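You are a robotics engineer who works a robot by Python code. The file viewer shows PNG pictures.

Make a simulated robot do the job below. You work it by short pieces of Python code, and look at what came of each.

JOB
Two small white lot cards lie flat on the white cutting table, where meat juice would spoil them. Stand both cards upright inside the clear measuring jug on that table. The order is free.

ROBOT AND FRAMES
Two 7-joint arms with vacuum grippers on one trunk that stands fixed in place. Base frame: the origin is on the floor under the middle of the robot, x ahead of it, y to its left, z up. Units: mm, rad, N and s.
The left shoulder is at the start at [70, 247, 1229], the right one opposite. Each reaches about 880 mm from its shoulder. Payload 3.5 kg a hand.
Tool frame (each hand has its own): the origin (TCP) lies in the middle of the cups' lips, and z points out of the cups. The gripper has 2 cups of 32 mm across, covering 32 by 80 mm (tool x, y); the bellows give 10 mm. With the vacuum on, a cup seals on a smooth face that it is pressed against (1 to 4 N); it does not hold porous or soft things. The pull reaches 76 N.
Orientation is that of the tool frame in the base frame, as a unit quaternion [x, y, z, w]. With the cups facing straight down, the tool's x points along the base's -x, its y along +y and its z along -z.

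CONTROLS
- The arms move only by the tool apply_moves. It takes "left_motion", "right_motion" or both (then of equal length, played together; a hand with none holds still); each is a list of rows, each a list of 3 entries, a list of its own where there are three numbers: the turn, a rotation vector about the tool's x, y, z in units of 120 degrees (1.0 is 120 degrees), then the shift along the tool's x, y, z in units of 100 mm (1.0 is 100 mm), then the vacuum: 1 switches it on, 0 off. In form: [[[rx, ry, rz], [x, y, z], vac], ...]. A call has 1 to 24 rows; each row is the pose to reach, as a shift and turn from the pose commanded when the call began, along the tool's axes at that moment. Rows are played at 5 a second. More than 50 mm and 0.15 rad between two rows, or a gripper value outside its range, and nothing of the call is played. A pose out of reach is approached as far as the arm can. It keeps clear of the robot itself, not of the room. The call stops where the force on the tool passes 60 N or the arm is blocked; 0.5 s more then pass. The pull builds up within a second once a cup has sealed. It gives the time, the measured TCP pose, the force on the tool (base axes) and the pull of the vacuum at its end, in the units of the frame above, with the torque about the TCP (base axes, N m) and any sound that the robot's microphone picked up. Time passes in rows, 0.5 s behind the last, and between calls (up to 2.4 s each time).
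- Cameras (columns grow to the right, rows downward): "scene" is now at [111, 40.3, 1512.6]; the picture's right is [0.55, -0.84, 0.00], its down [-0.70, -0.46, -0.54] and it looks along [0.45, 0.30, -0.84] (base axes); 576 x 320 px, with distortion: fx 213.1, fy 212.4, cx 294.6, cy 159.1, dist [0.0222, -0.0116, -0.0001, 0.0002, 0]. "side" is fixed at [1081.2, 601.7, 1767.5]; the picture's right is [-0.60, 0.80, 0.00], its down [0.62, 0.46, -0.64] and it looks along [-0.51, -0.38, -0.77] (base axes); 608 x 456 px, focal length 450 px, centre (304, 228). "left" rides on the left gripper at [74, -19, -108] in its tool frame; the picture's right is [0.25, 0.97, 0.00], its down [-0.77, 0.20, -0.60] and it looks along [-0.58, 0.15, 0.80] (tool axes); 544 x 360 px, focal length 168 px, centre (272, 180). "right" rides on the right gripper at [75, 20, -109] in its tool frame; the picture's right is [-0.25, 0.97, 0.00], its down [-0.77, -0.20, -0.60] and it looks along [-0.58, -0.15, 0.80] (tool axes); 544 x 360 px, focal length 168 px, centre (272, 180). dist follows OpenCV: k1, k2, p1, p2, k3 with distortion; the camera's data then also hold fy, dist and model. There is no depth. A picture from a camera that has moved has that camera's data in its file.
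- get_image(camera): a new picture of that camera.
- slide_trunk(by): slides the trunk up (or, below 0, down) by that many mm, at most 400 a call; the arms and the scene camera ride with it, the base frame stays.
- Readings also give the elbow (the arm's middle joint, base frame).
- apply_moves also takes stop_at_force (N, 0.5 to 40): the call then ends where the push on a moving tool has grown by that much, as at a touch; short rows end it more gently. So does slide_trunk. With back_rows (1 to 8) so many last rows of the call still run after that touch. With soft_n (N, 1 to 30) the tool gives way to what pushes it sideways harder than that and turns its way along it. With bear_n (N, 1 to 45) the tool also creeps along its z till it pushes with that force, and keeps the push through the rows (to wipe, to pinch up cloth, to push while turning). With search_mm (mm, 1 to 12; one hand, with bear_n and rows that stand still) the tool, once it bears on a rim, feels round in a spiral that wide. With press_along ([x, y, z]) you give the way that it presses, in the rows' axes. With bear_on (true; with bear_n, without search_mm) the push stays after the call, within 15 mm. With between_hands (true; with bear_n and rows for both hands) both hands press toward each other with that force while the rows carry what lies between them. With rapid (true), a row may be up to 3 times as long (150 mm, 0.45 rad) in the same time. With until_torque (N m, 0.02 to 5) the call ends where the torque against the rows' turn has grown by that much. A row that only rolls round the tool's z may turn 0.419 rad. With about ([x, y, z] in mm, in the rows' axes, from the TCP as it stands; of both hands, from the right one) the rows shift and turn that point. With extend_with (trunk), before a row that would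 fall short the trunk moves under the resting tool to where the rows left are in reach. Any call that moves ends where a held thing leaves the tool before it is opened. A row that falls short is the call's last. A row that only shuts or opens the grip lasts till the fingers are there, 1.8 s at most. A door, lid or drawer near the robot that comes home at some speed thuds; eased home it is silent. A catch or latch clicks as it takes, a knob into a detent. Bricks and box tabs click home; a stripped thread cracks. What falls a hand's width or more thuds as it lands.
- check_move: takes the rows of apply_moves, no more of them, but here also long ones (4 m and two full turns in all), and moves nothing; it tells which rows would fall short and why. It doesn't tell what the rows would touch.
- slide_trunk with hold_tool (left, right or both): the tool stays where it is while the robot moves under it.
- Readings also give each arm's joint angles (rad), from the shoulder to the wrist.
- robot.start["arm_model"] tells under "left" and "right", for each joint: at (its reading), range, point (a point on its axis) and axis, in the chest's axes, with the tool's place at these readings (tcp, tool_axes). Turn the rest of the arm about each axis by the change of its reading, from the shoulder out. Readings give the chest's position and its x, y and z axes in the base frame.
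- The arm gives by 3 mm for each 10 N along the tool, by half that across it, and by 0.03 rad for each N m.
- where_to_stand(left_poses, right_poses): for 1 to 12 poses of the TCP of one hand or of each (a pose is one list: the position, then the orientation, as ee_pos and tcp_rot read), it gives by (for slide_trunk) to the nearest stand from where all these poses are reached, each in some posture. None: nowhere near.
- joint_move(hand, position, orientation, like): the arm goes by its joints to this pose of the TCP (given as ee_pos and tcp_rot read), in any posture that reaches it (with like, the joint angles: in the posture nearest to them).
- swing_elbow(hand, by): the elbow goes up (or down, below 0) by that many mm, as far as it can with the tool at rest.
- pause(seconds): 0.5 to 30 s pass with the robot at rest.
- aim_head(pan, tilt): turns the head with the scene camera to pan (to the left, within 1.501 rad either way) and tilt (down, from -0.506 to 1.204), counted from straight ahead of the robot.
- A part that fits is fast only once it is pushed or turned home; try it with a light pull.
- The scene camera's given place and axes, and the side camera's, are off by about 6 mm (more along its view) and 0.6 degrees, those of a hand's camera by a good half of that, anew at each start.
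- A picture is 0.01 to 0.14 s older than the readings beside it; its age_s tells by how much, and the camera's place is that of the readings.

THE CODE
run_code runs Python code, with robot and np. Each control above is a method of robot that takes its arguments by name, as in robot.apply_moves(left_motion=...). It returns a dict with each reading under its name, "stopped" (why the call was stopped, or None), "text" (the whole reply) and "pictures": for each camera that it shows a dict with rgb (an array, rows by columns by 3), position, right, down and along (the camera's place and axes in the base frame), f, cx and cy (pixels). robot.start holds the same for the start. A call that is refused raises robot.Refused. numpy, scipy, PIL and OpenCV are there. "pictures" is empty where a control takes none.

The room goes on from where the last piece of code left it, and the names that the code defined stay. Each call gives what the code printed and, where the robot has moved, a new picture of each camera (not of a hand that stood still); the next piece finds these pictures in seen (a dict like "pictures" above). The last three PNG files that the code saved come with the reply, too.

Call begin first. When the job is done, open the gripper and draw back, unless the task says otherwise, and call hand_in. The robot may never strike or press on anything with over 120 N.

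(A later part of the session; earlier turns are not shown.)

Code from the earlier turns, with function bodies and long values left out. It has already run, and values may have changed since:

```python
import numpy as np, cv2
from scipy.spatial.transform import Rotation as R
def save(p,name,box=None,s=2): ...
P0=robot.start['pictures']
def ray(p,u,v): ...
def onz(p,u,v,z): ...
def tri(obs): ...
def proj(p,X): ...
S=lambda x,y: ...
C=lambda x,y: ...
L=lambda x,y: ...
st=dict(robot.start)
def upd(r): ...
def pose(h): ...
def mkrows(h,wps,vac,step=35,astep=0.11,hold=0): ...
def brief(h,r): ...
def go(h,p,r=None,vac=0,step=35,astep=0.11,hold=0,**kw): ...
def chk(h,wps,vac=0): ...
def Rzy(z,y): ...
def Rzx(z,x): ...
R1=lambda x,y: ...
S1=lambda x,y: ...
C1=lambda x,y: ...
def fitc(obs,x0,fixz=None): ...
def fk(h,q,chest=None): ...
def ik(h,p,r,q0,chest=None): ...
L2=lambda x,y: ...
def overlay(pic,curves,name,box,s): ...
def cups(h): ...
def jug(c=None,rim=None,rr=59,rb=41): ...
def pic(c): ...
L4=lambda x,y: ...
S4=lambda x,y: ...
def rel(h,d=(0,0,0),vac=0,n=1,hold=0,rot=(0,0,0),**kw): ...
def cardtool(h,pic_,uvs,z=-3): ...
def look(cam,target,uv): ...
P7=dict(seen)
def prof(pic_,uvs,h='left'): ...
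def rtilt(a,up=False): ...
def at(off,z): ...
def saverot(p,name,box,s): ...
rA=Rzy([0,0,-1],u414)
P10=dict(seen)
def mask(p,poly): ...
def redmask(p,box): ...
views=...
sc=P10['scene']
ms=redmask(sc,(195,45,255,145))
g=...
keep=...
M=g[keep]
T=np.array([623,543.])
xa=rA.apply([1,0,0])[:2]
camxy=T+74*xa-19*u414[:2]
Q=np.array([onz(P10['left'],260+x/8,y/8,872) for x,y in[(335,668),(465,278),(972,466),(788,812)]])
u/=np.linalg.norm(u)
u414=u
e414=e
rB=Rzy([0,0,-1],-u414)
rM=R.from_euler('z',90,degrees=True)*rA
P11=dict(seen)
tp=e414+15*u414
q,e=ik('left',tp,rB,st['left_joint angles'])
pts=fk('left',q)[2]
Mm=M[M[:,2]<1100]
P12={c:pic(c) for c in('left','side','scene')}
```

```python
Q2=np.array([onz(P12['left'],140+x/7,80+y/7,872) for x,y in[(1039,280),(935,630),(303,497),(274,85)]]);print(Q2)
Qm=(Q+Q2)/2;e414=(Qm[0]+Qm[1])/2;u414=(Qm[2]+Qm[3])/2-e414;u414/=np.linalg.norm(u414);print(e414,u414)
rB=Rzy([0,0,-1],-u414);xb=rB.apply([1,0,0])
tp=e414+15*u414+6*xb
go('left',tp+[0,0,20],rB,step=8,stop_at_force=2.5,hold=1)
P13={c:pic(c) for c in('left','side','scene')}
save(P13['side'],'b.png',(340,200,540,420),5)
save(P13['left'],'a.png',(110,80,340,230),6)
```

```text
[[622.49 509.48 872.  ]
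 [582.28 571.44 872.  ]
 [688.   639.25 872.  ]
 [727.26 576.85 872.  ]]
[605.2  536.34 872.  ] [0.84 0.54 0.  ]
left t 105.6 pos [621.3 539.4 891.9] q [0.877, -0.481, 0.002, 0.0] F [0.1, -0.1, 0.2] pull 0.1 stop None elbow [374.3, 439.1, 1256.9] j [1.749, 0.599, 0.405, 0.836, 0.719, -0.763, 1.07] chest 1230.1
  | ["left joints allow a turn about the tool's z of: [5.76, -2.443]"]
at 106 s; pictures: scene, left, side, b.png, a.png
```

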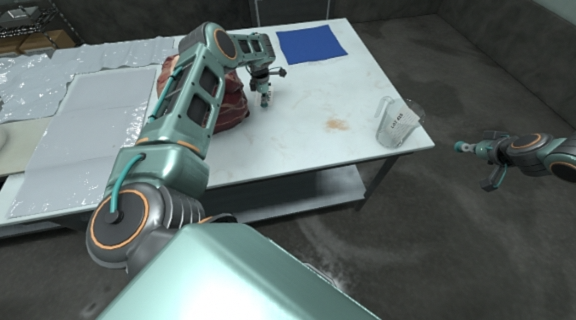

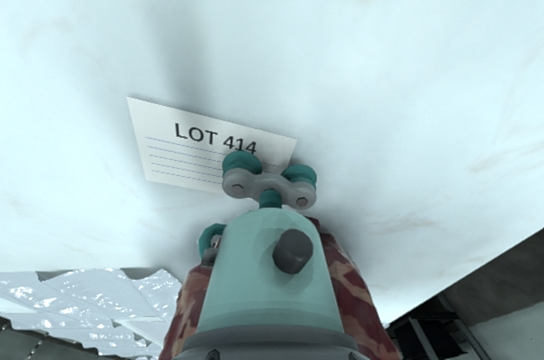

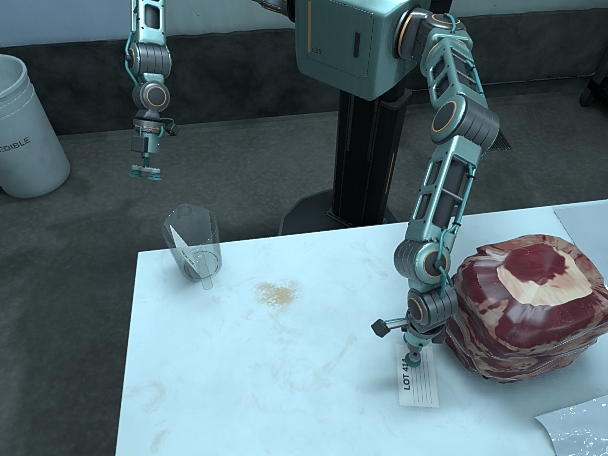

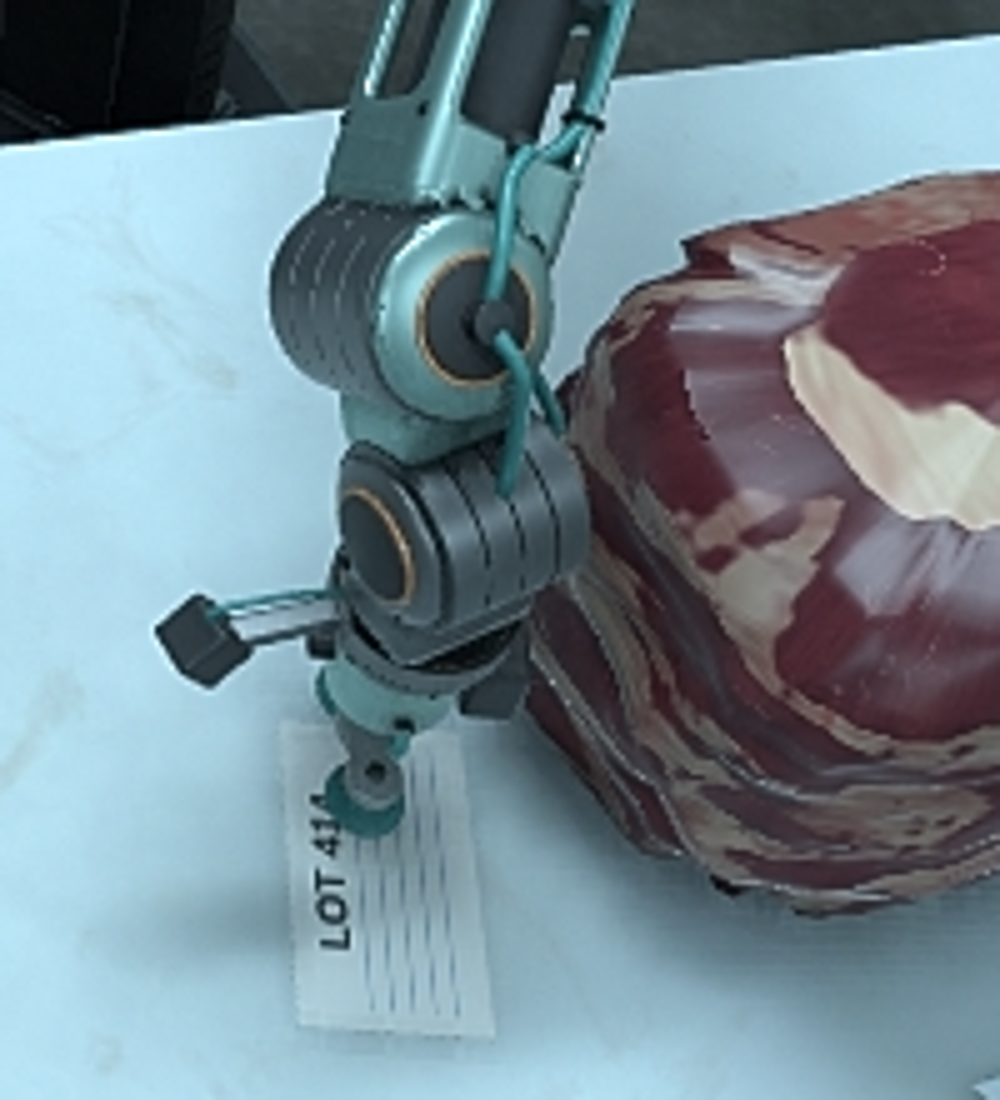

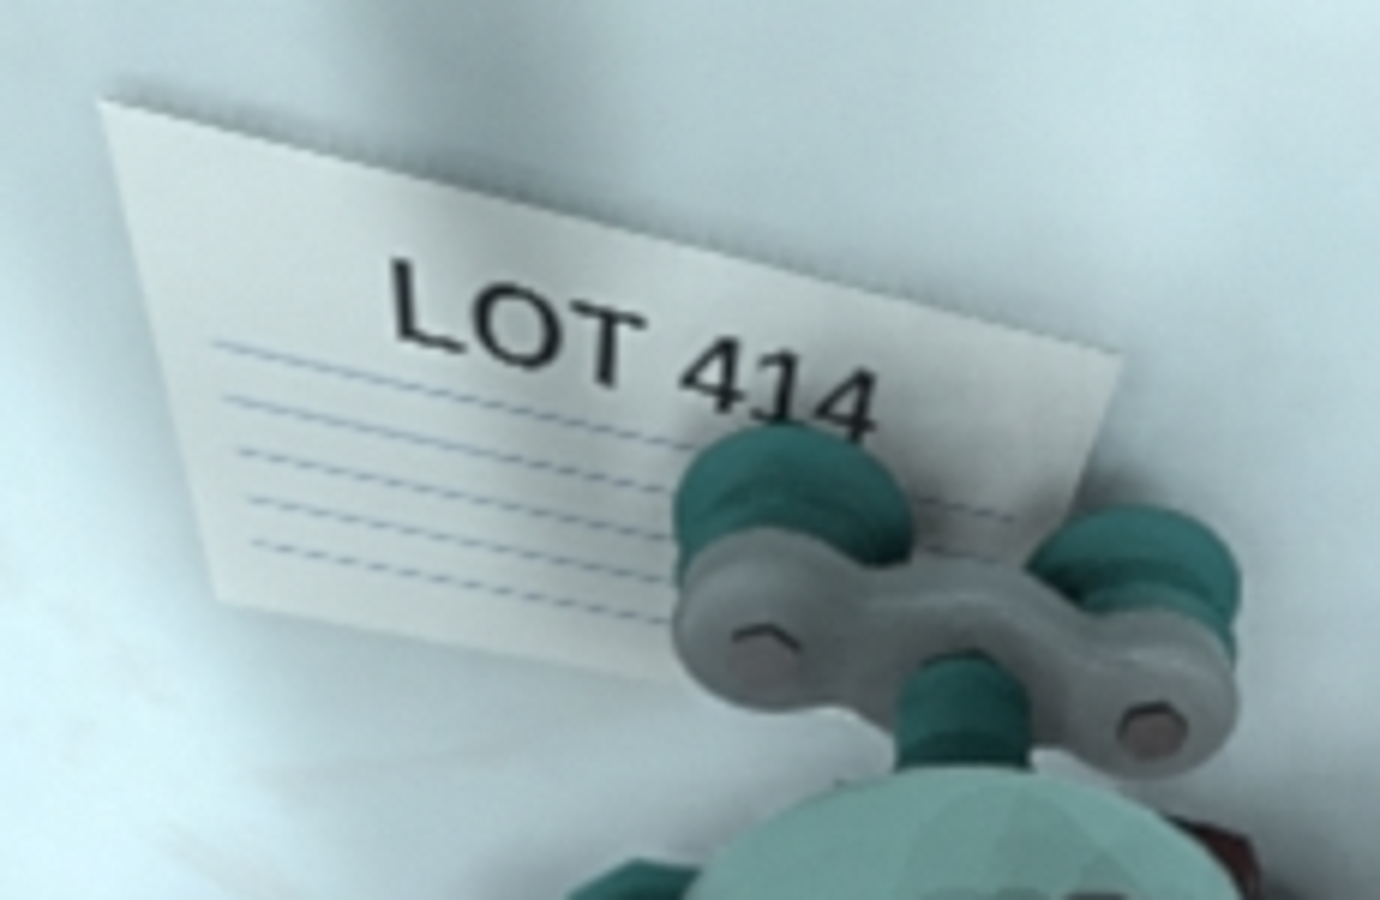

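```python
print(cardtool('left',P13['left'],[(110+x/6,80+y/6) for x,y in[(1124,356),(98,98),(220,600)]],19))
rel('left',(0,0,13),0,n=4,stop_at_force=3)
rel('left',(0,0,14),0,n=12,stop_at_force=3)
r=rel('left',(0,0,0),0,n=3);print(r['left_wrist_torque'])
r=rel('left',(0,0,0),1,n=7);print(r['left_wrist_torque'])
a=pic('left');save(a,'a.png',(90,80,340,230),5)
if 1<r['left_pull']<30: r=rel('left',(0,0,-20),1,n=10,stop_at_force=5)
P14={'left':pic('left'),'side':pic('side')}
save(P14['left'],'b.png',(90,80,340,230),5)
```

```text
[[  26.26   14.78   19.  ]
 [  26.37 -108.57   19.  ]
 [ -47.48 -108.29   19.  ]]
left t 106.9 pos [622.5 538.5 878.2] q [0.877, -0.481, 0.002, 0.0] F [0.0, 0.0, 0.3] pull 0.0 stop None elbow [377.5, 435.4, 1247.6] j [1.71, 0.592, 0.41, 0.805, 0.698, -0.764, 1.077] chest 1230.1
  | ["left joints allow a turn about the tool's z of: [5.76, -2.443]"]
left t 109.1 pos [621.9 540.9 872.6] q [0.877, -0.481, 0.002, 0.0] F [-0.3, 0.7, 2.5] pull 0.0 stop stopped in row 8 (left hand): the force on the tool changed by as much as was asked; the commanded pose now lies on the row's line, as far along as the tool got elbow [376.8, 439.4, 1241.4] j [1.695, 0.59, 0.414, 0.794, 0.691, -0.763, 1.079] chest 1230.1
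  | ["left joints allow a turn about the tool's z of: [5.76, -2.443]", "stopped in row 8 (left hand): the force on the tool changed by as much as was asked; the commanded pose now lies on the row's line, as far along as the tool got"]
left t 109.7 pos [621.9 540.9 872.5] q [0.877, -0.481, 0.002, 0.0] F [0.0, -0.3, 2.5] pull 0.1 stop None elbow [376.8, 439.4, 1241.4] j [1.695, 0.59, 0.414, 0.794, 0.691, -0.763, 1.079] chest 1230.1
  | ["left joints allow a turn about the tool's z of: [5.76, -2.443]"]
[-0.02, 0.02, 0.02]
left t 111.7 pos [621.9 540.9 872.3] q [0.877, -0.481, 0.002, -0.001] F [-0.1, 0.1, 2.6] pull 5.7 stop None elbow [376.8, 439.4, 1241.4] j [1.695, 0.592, 0.415, 0.798, 0.689, -0.759, 1.08] chest 1230.1
  | ["left joints allow a turn about the tool's z of: [5.76, -2.443]"]
[0.06, -0.07, -0.01]
left t 114.0 pos [622.7 539.5 891.9] q [0.877, -0.481, -0.001, 0.002] F [0.8, -0.7, -0.3] pull 5.8 stop None elbow [373.7, 439.6, 1255.2] j [1.738, 0.592, 0.4, 0.815, 0.716, -0.778, 1.068] chest 1230.1
  | ["left joints allow a turn about the tool's z of: [5.76, -2.443]"]
at 114 s; pictures: scene, left, side, a.png, b.png
```

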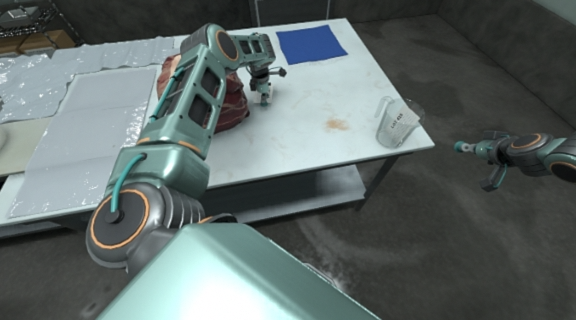

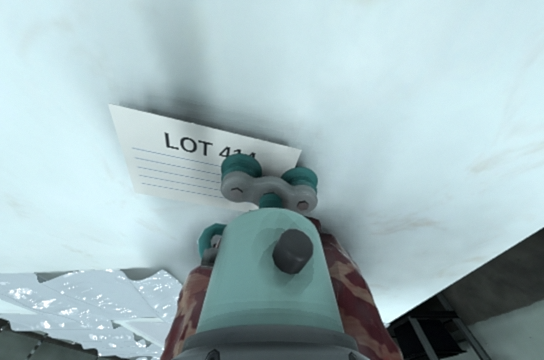

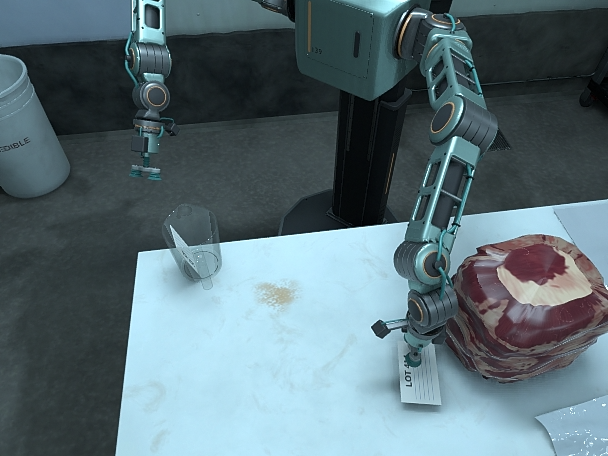

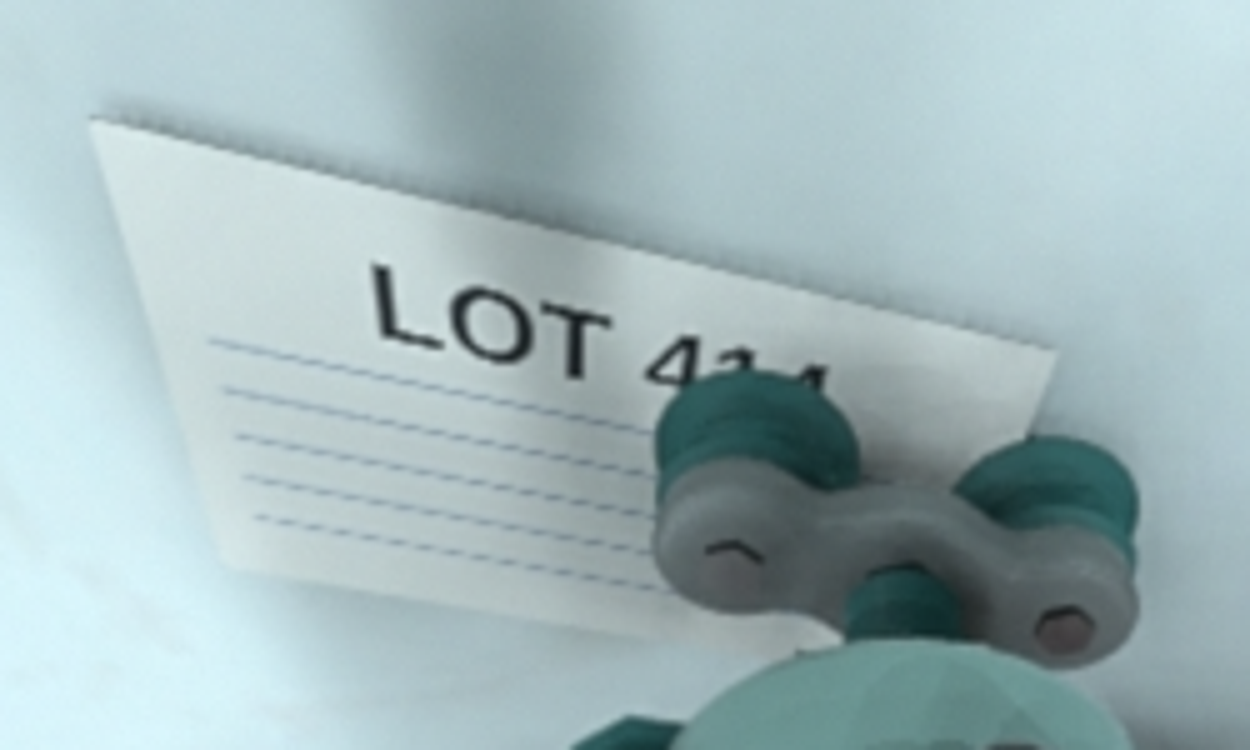

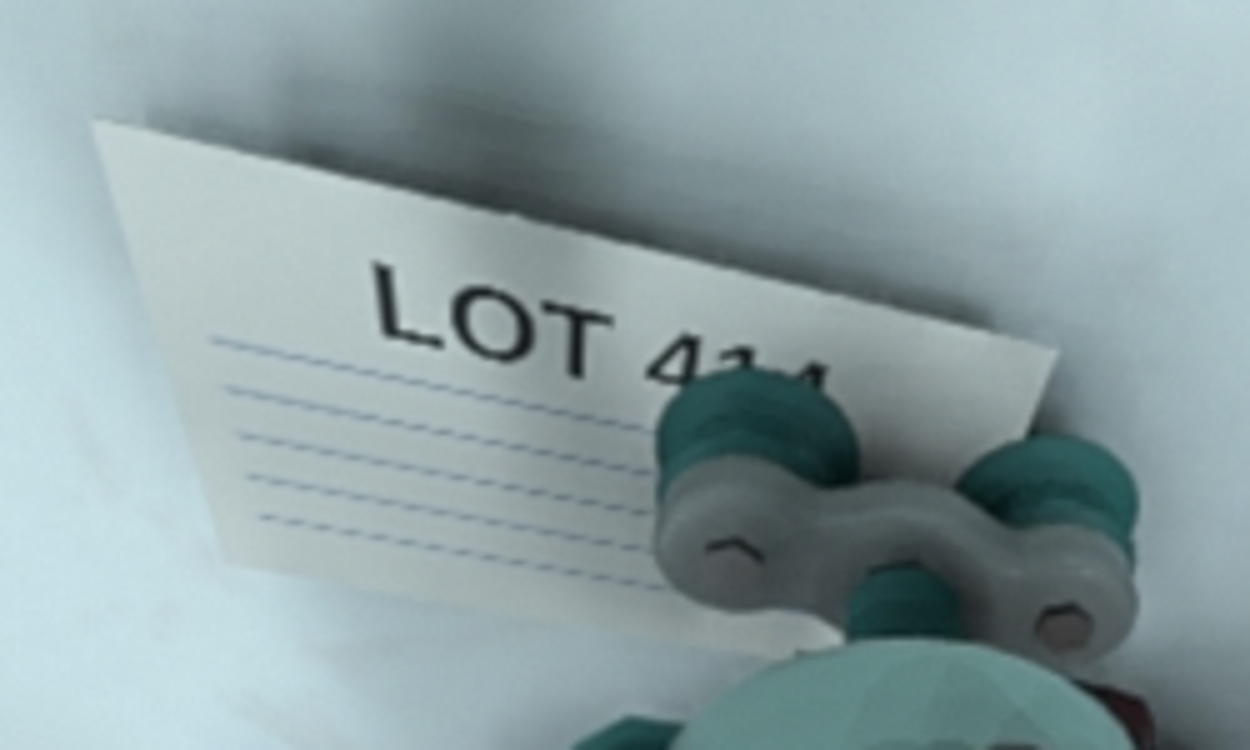

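```python
CT=cardtool('left',P14['left'],[(90+x/5,80+y/5) for x,y in[(1060,349),(92,120),(228,564)]],0);print(CT)
go('left',[640,490,960],rB,vac=1,step=10,stop_at_force=4)
go('left',[610,330,1160],rB,vac=1,step=18)
r8=rtilt(8,True)
chk('left',[([650,150,1180],r8),(at(10,1170),r8),(at(20,1045),r8)],1)
for j7 in(2.9,-2.7):
    q0=np.array([1.716,0.283,0.822,1.426,-0.276,0.557,j7]);q,e=ik('left',at(20,1045),r8,q0);print(q,e,fk('left',q)[2][3:6])
```

```text
[[  26.22   14.79    0.  ]
 [  25.34 -107.27   -0.  ]
 [ -47.13 -106.98    0.  ]]
left t 117.8 pos [639.1 490.8 959.8] q [0.877, -0.481, 0.001, 0.002] F [0.6, 0.2, 0.5] pull 5.7 stop None elbow [378.4, 418.0, 1306.0] j [1.906, 0.538, 0.41, 0.942, 0.834, -0.775, 1.105] chest 1230.1
  | ["left joints allow a turn about the tool's z of: [5.934, -2.443]"]
left t 121.3 pos [ 611.9  327.9 1161.5] q [0.877, -0.481, 0.001, 0.002] F [-0.7, -0.1, -0.5] pull 5.0 stop None elbow [328.5, 362.6, 1449.7] j [2.342, 0.377, 0.555, 1.283, 1.141, -0.859, 1.29] chest 1230.3
  | ["left joints allow a turn about the tool's z of: [5.76, -1.745]"]
every row is in reach
[ 1.32  0.46  1.45  1.47 -0.2   0.49  2.99] 0.026266926253182145 [[ 392.93  376.09 1145.07]
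 [ 541.32  176.96 1075.37]
 [ 582.41  111.16 1071.35]]
[ 1.71  0.3   0.78  1.46 -0.41  0.6  -2.79] 0.005618409711115243 [[ 417.75  329.5  1256.48]
 [ 550.07  177.57 1095.43]
 [ 582.42  111.17 1071.37]]
at 121 s; pictures: scene, left, side
```

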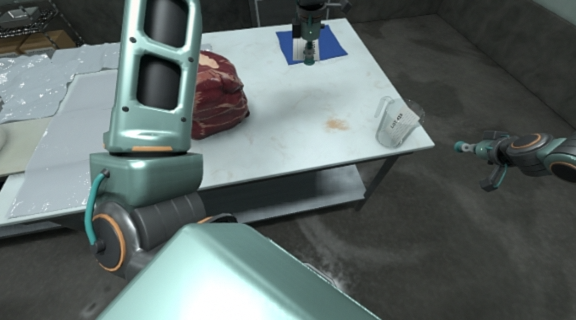

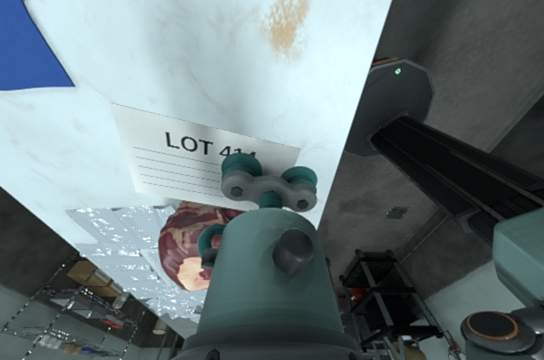

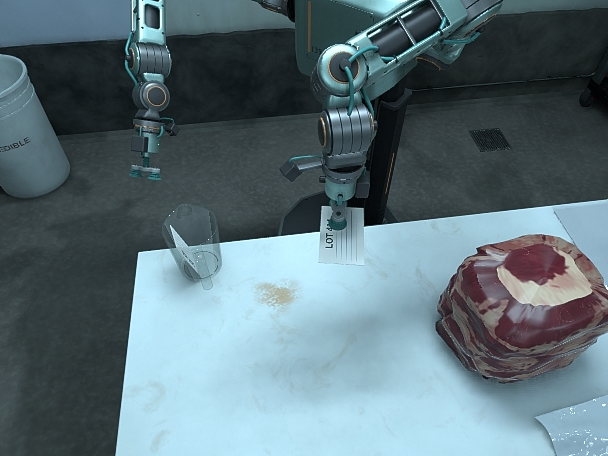

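```python
r16=rtilt(16,True);lat=10.5*r16.apply([1,0,0]);print(lat)
chk('left',[([660,130,1190],r16),(at(28,1160)+lat,r16),(at(31,1037)+lat,r16)],1)
go('left',[660,130,1190],r16,vac=1,step=15,astep=0.08)
go('left',at(29,1155)+lat,r16,vac=1,step=12,hold=2)
P15={c:pic(c) for c in('left','right','side')}
save(P15['right'],'a.png',(320,40,544,300),5)
overlay(P15['side'],jug(),'b.png',(130,100,330,300),6)
```

```text
[5.25 9.09 0.  ]
left hand would fall short: row 8 (row 8: joint 3, 7 at its end (1 is at the shoulder); short by 6.0 mm and 0.07 rad; another posture of the arm reaches the last pose; with extend_with the robot looks for a place from which the rows are in reach)
left t 126.6 pos [ 649.4  164.5 1182.7] q [0.806, 0.253, 0.271, 0.462] F [-1.2, -0.3, -0.6] pull 5.3 stop None elbow [312.5, 512.6, 1214.2] j [1.459, 0.911, 1.981, 1.854, 0.778, 0.161, 3.018] chest 1229.0
  | ["left joints allow a turn about the tool's z of: [6.283, 0.0]"]
left t 127.8 pos [ 661.9  134.7 1188.7] q [0.705, 0.37, 0.304, 0.524] F [-0.2, -0.2, 0.5] pull 5.6 stop None elbow [332.7, 452.8, 1098.4] j [1.019, 0.658, 2.545, 1.925, 0.892, 0.595, 3.026] chest 1226.8
  | ['left hand out of reach, approached as far as the arm can: row 5 (row 5: joint 3, 7 at its end (1 is at the shoulder); short by 5.0 mm and 0.07 rad)', "left joints allow a turn about the tool's z of: [6.283, 0.0]"]
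left t 131.0 pos [ 757.3   21.4 1155.2] q [0.691, 0.399, 0.304, 0.521] F [0.3, 0.2, -0.6] pull 5.8 stop None elbow [391.0, 349.2, 1109.1] j [1.155, 0.351, 2.258, 1.482, 0.532, 0.641, 2.798] chest 1228.6
  | ["left joints allow a turn about the tool's z of: [6.283, -0.349]"]
at 131 s; pictures: scene, left, side, a.png, b.png
```

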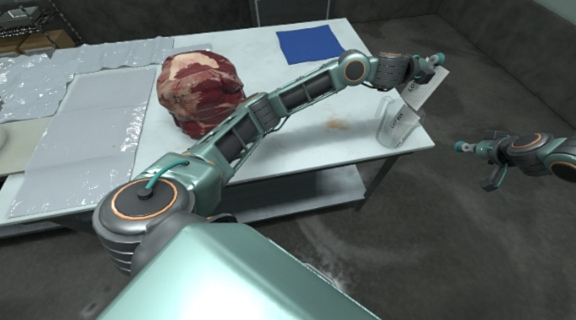

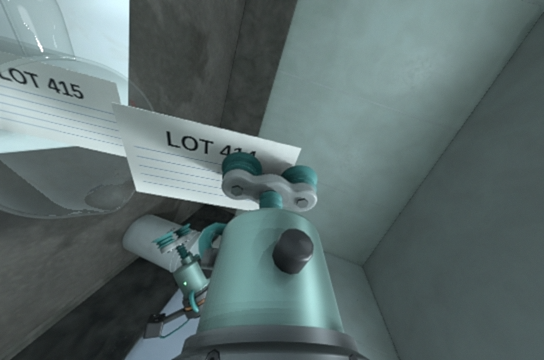

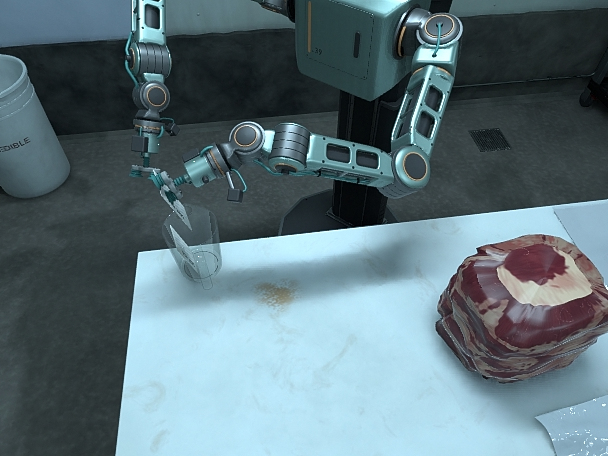

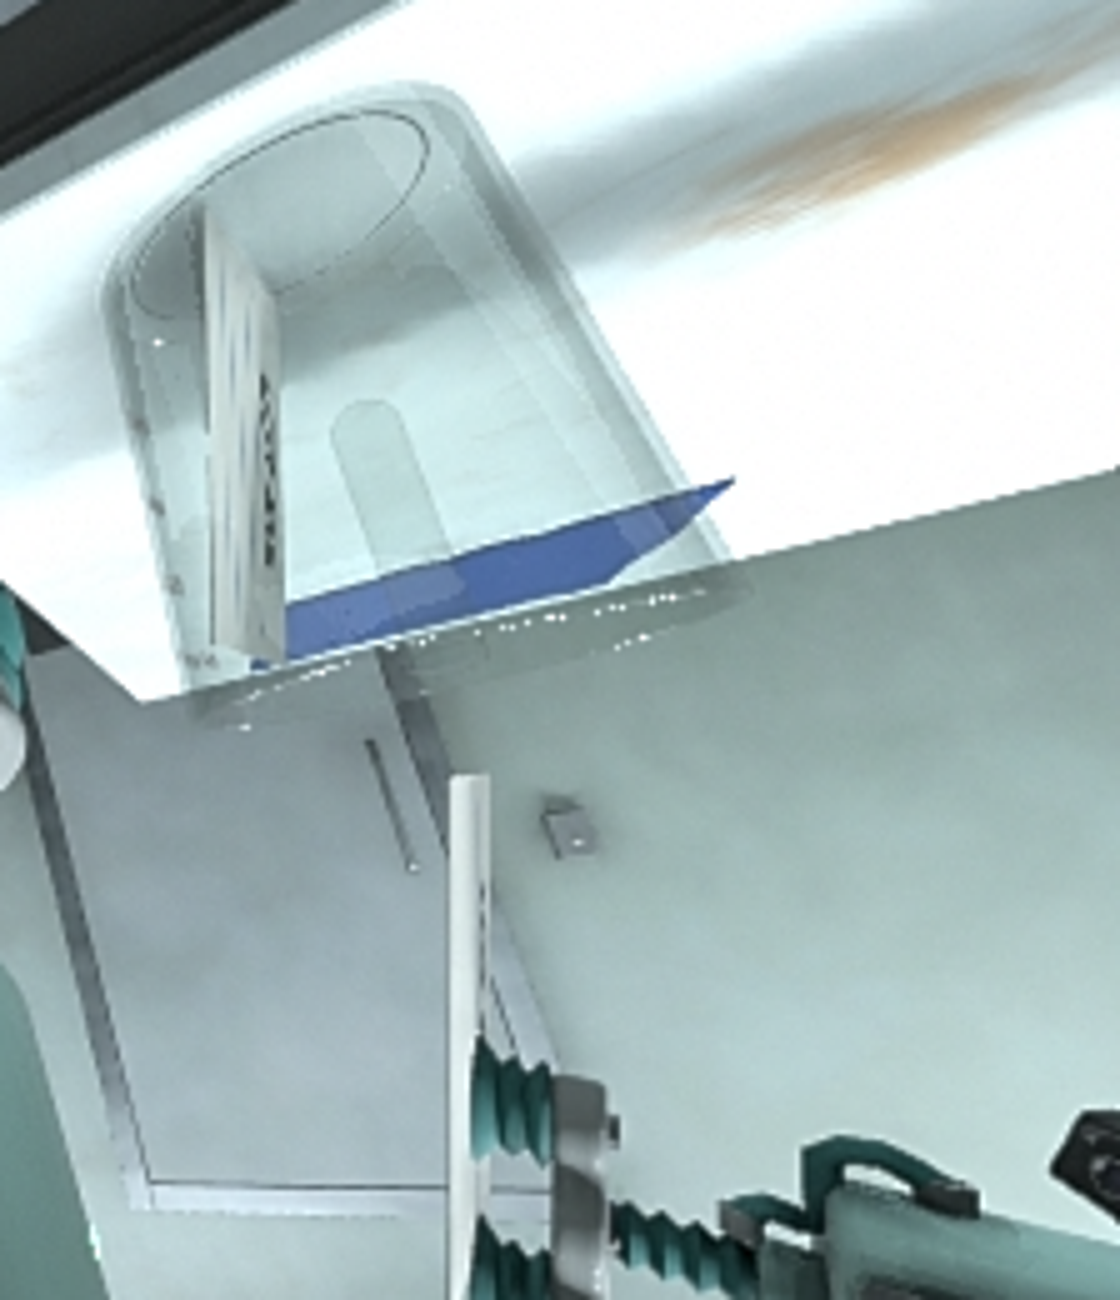

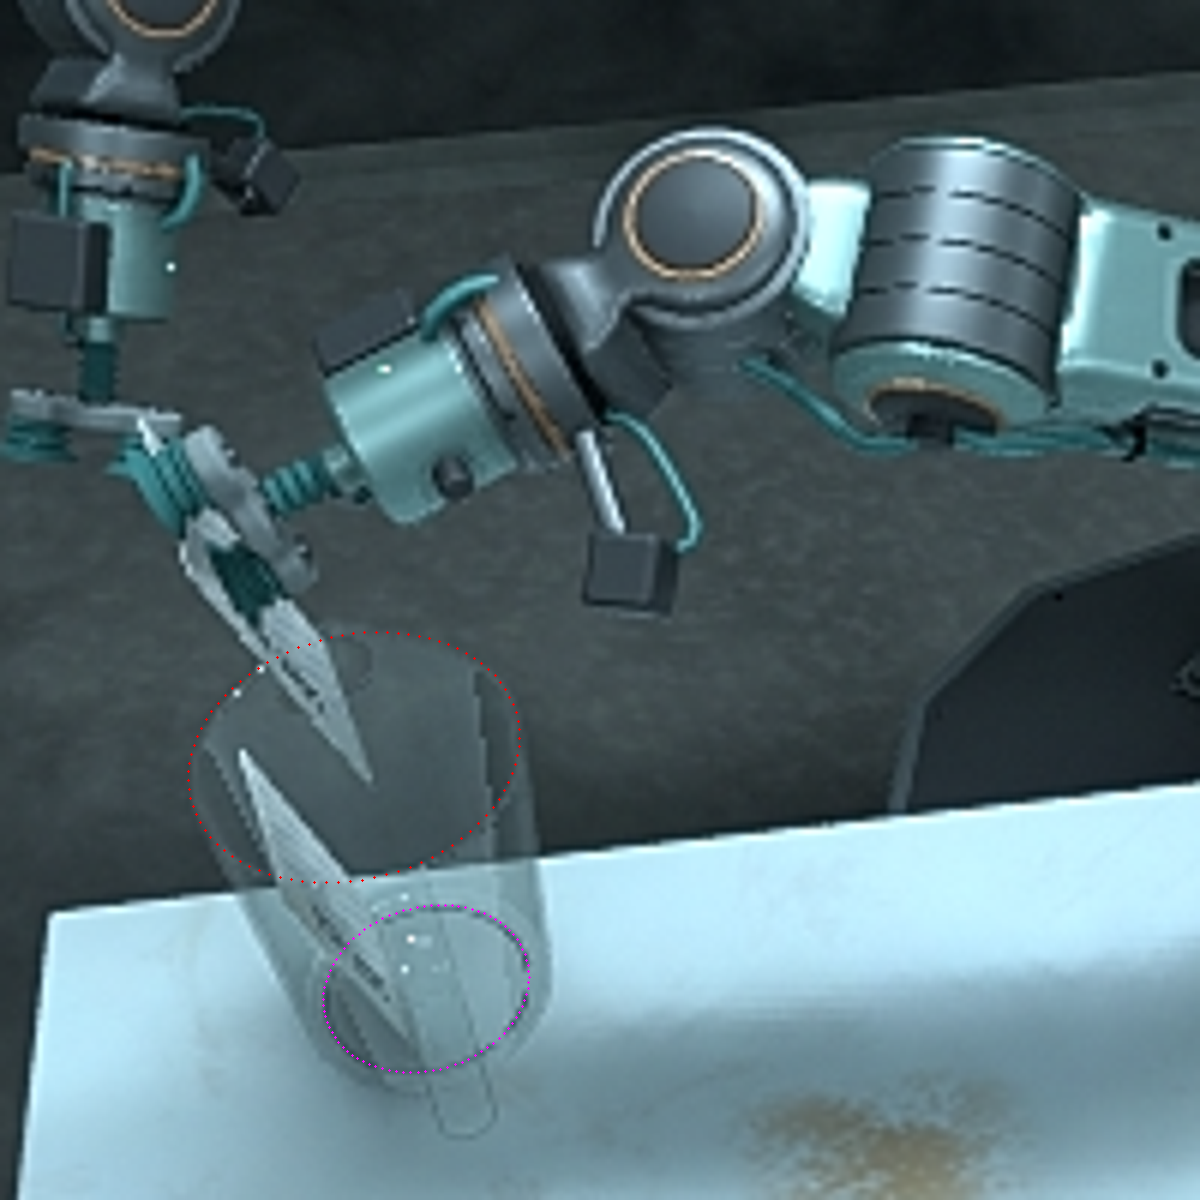

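```python
chk('left',[(at(30,1100)+lat,r16),(at(31,1037)+lat,r16)],1)
q,e=ik('left',at(31,1037)+lat,r16,st['left_joint angles']);print(q,e,fk('left',q)[2][3:6])
go('left',at(30,1105)+lat,r16,vac=1,step=8,stop_at_force=2.5)
if not st['stopped'] and st['left_elbow'][2]>1030:
    go('left',at(31,1058)+lat,r16,vac=1,step=6,hold=2,stop_at_force=2.5)
P15={c:pic(c) for c in('left','right','side')}
save(P15['right'],'a.png',(320,40,544,260),5)
save(P15['left'],'b.png',(0,30,340,310),3)
save(P15['side'],'c.png',(130,130,330,300),6)
```

```text
every row is in reach
[1.   0.36 2.13 1.4  0.24 0.52 2.62] 0.012364050646180718 [[ 367.77  346.95 1055.79]
 [ 557.97  176.03 1089.55]
 [ 601.95  112.   1089.31]]
left t 133.5 pos [ 759.5   21.6 1105.3] q [0.69, 0.401, 0.301, 0.521] F [-0.3, 0.0, -0.7] pull 5.4 stop None elbow [379.1, 350.4, 1086.0] j [1.084, 0.363, 2.203, 1.463, 0.408, 0.597, 2.73] chest 1228.6
  | ["left joints allow a turn about the tool's z of: [6.283, -0.524]"]
left t 136.1 pos [ 759.1   20.4 1055.9] q [0.693, 0.397, 0.3, 0.522] F [1.4, -0.3, -0.4] pull 5.4 stop None elbow [370.0, 349.5, 1066.5] j [1.025, 0.361, 2.145, 1.424, 0.29, 0.536, 2.655] chest 1228.6
  | ["left joints allow a turn about the tool's z of: [6.283, -0.698]"]
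at 136 s; pictures: scene, left, side, a.png, b.png, c.png
```

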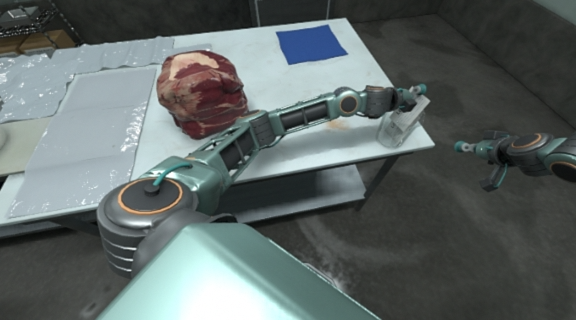

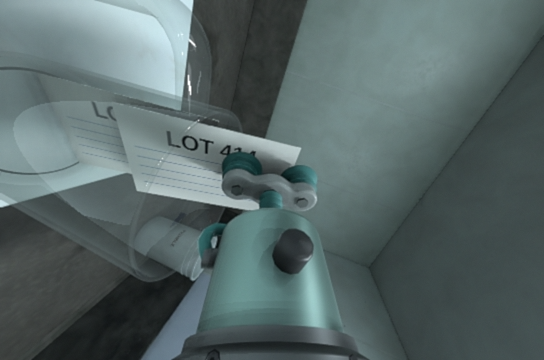

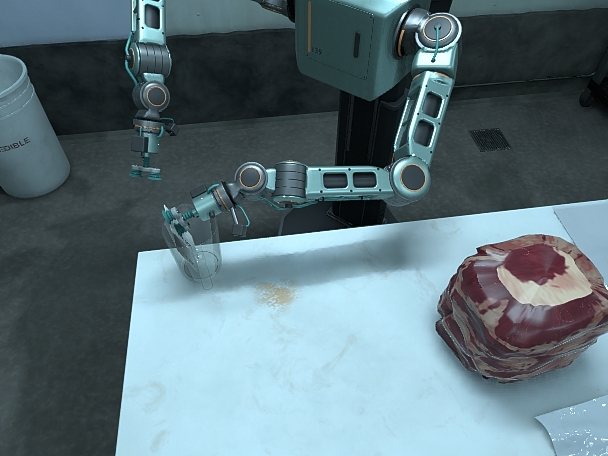

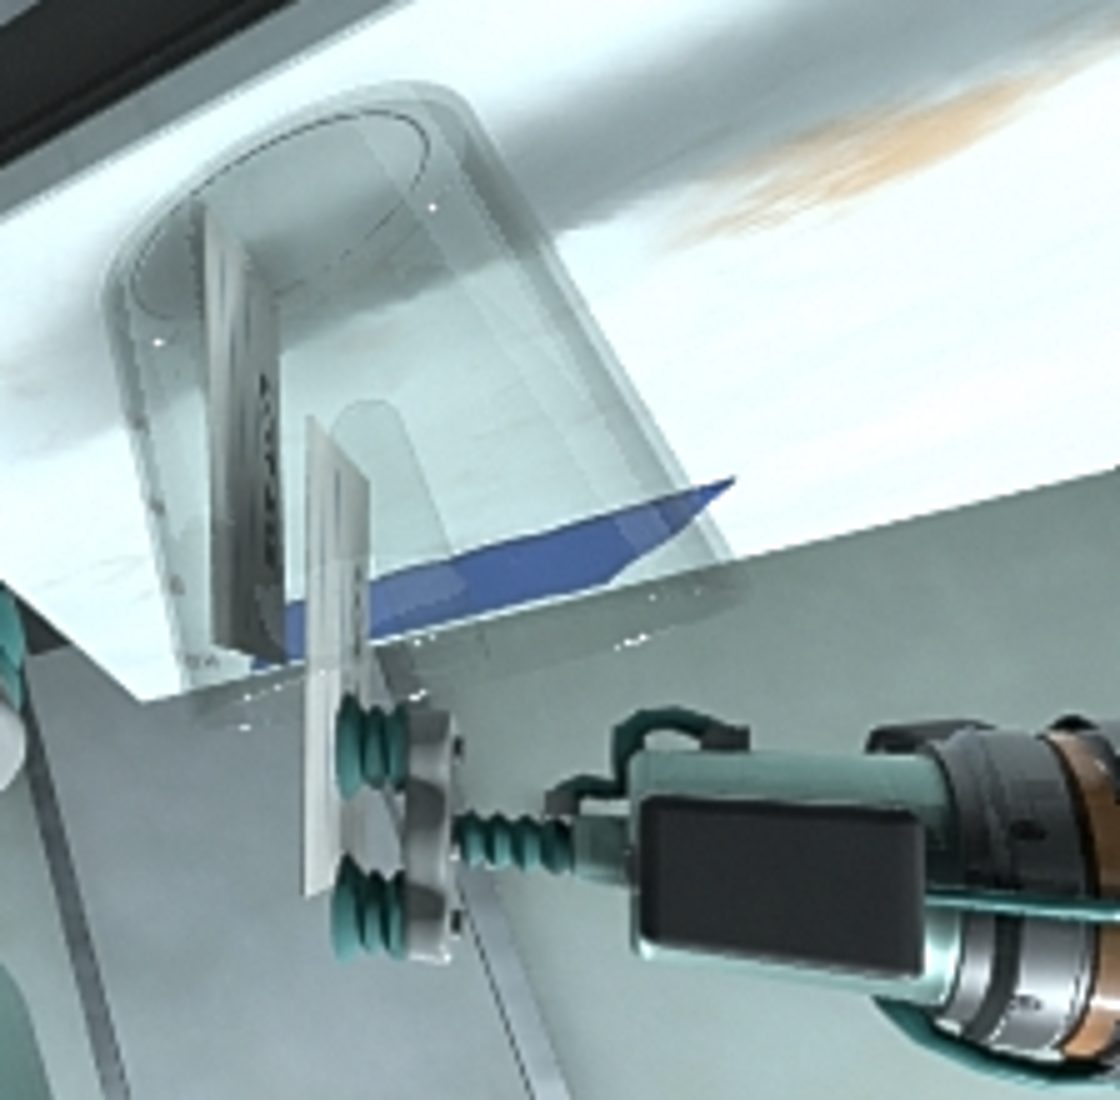

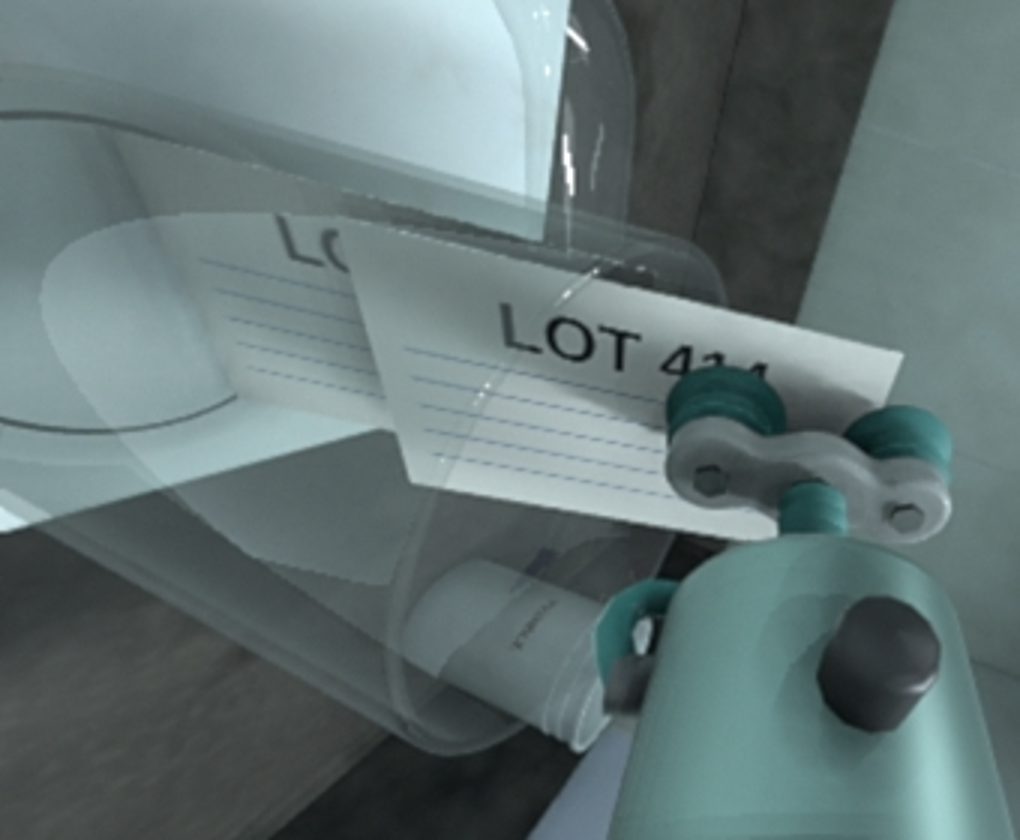

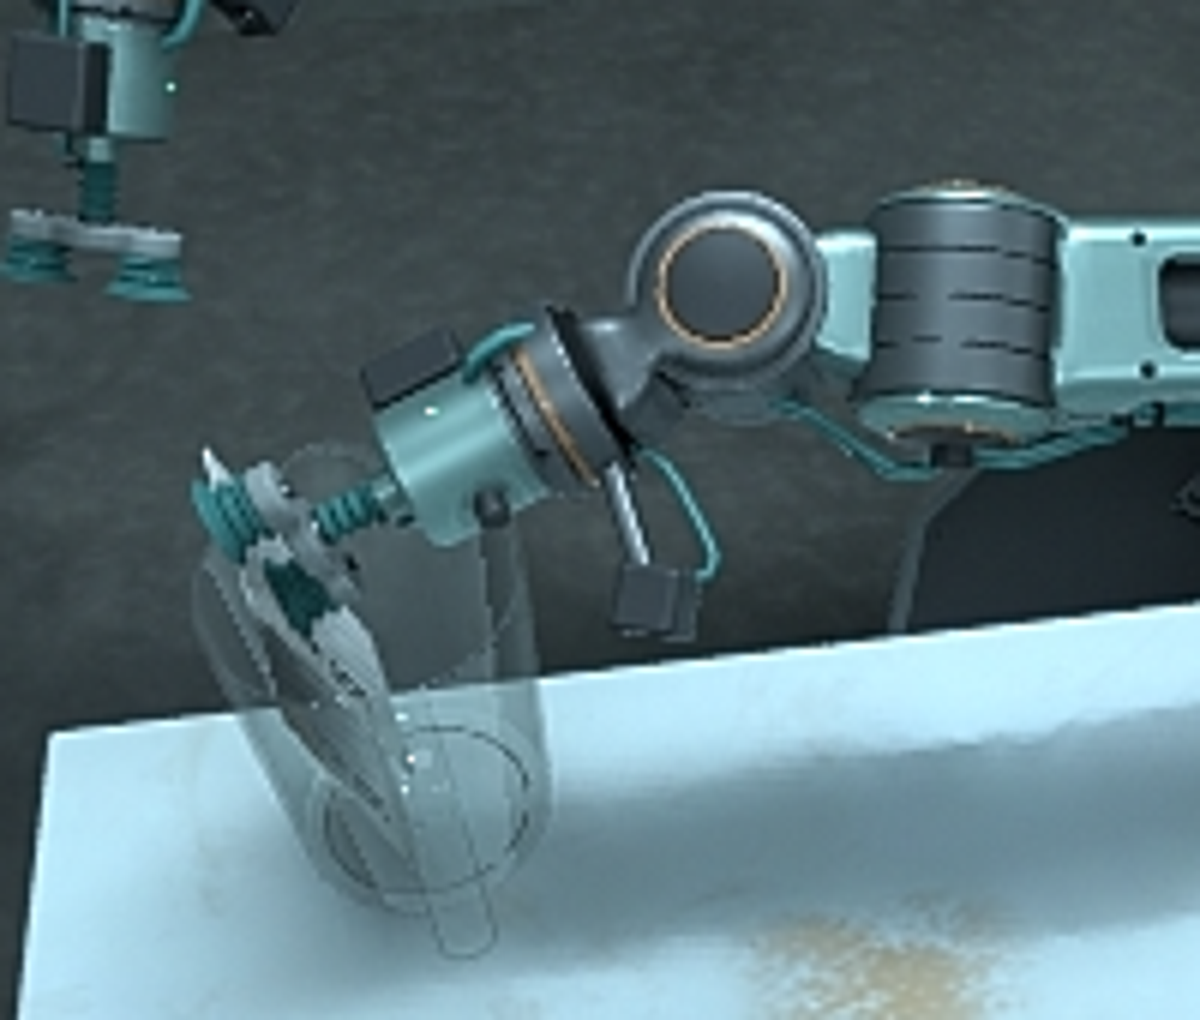

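```python
go('left',at(34,1036)+lat,r16,vac=1,step=3,hold=2,stop_at_force=2.2)
P15={c:pic(c) for c in('left','right','side')}
save(P15['right'],'a.png',(320,40,544,260),5)
save(P15['left'],'b.png',(0,30,340,310),3)
```

```text
left t 138.1 pos [ 763.4   19.8 1037.3] q [0.69, 0.401, 0.302, 0.522] F [-0.1, -0.3, 0.7] pull 5.2 stop None elbow [367.8, 344.5, 1057.5] j [1.002, 0.351, 2.122, 1.389, 0.236, 0.511, 2.625] chest 1228.6
  | ["left joints allow a turn about the tool's z of: [6.109, -0.698]"]
at 138 s; pictures: scene, left, side, a.png, b.png
```

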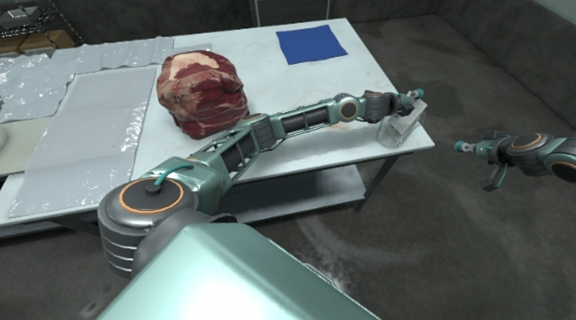

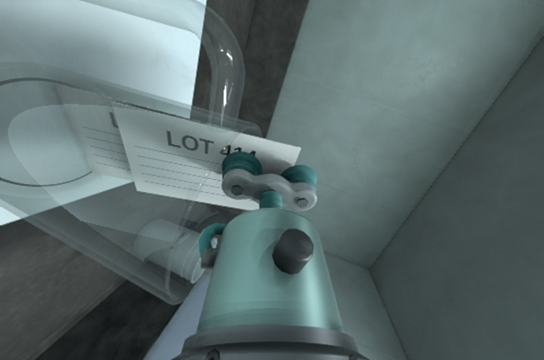

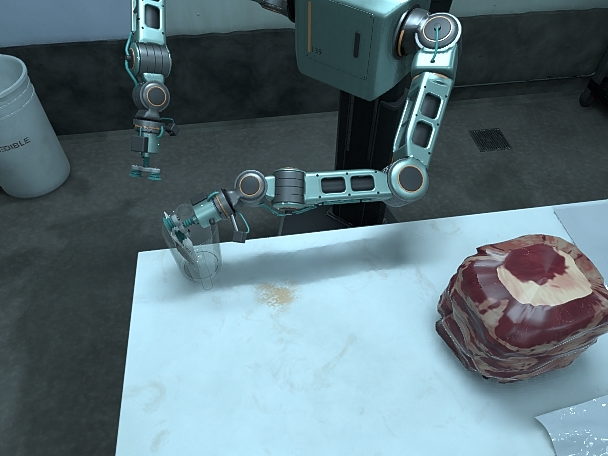

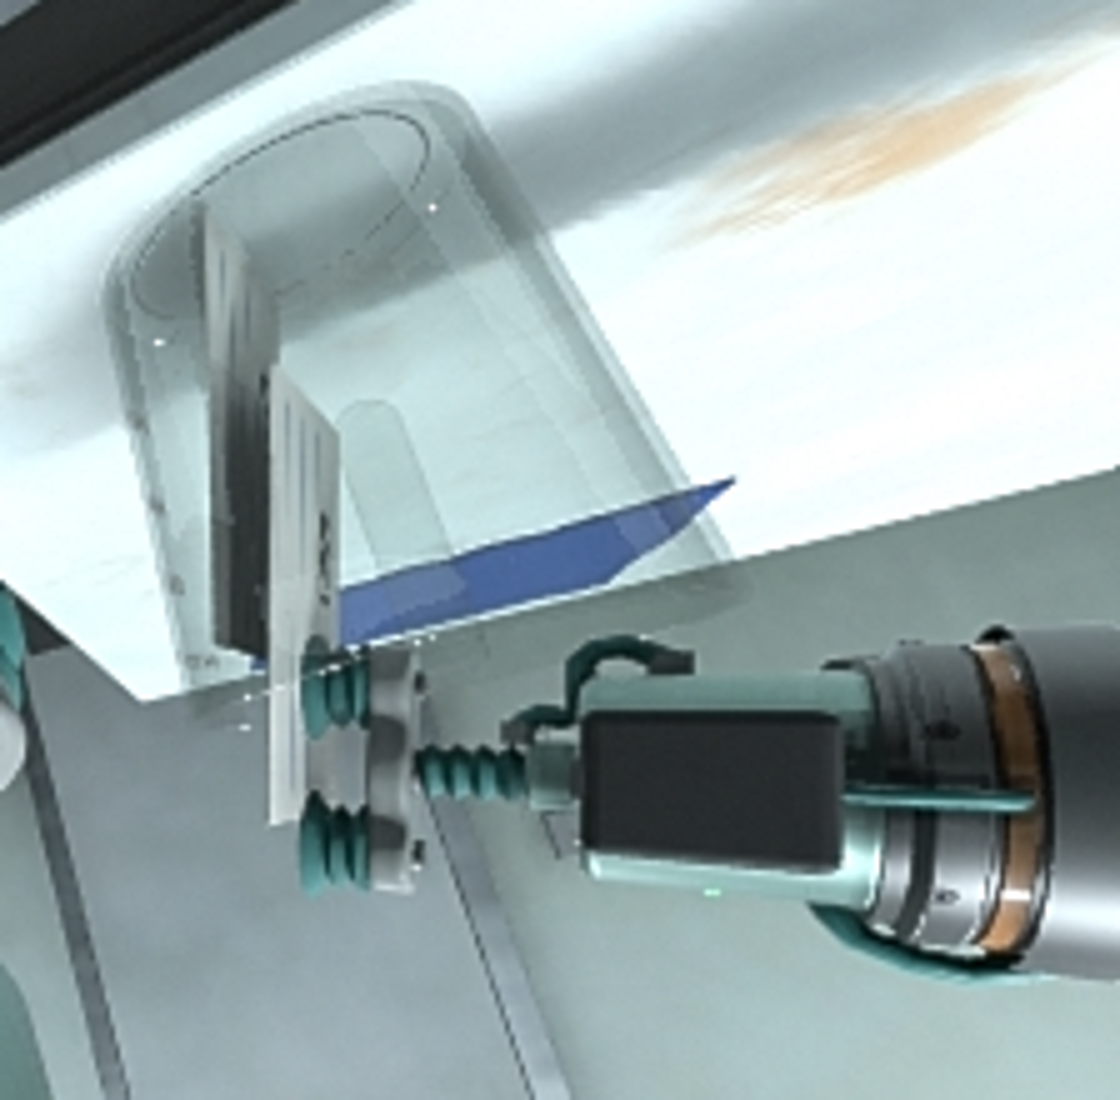

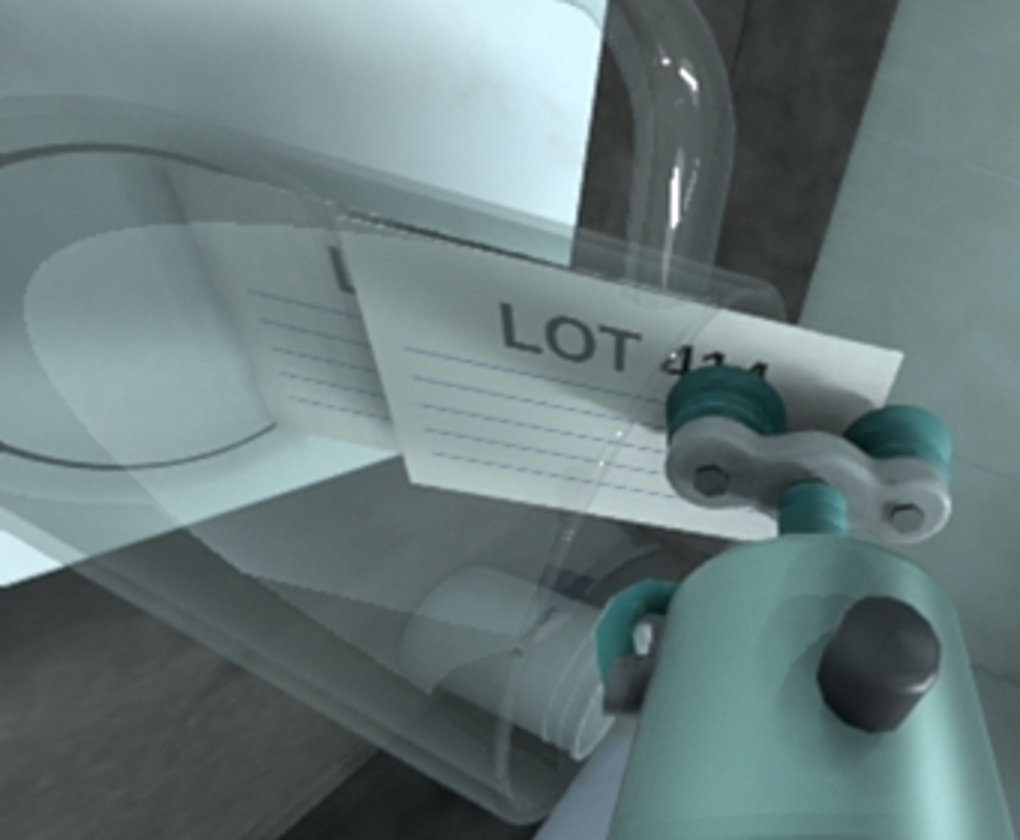

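```python
p,r=pose('left')
rel('left',r.inv().apply([0,0,-5]),1,n=3,hold=2,stop_at_force=2.2)
rel('left',(0,0,0),0,n=8)
P16={c:pic(c) for c in('left','right','side')}
save(P16['right'],'a.png',(320,40,544,260),5)
save(P16['left'],'b.png',(0,30,340,310),3)
```

```text
left t 139.3 pos [ 763.2   18.3 1033.4] q [0.689, 0.401, 0.302, 0.523] F [-0.3, 0.5, -0.1] pull 5.4 stop None elbow [368.9, 343.1, 1056.5] j [0.997, 0.349, 2.117, 1.384, 0.223, 0.506, 2.62] chest 1228.6
  | ["left joints allow a turn about the tool's z of: [6.109, -0.698]"]
left t 141.3 pos [ 763.4   18.3 1033.1] q [0.69, 0.4, 0.302, 0.522] F [0.6, 0.2, 0.0] pull 0.0 stop None elbow [368.9, 343.1, 1056.5] j [0.997, 0.349, 2.117, 1.384, 0.223, 0.504, 2.62] chest 1228.6
  | ["left joints allow a turn about the tool's z of: [6.109, -0.698]"]
at 141 s; pictures: scene, left, side, a.png, b.png
```

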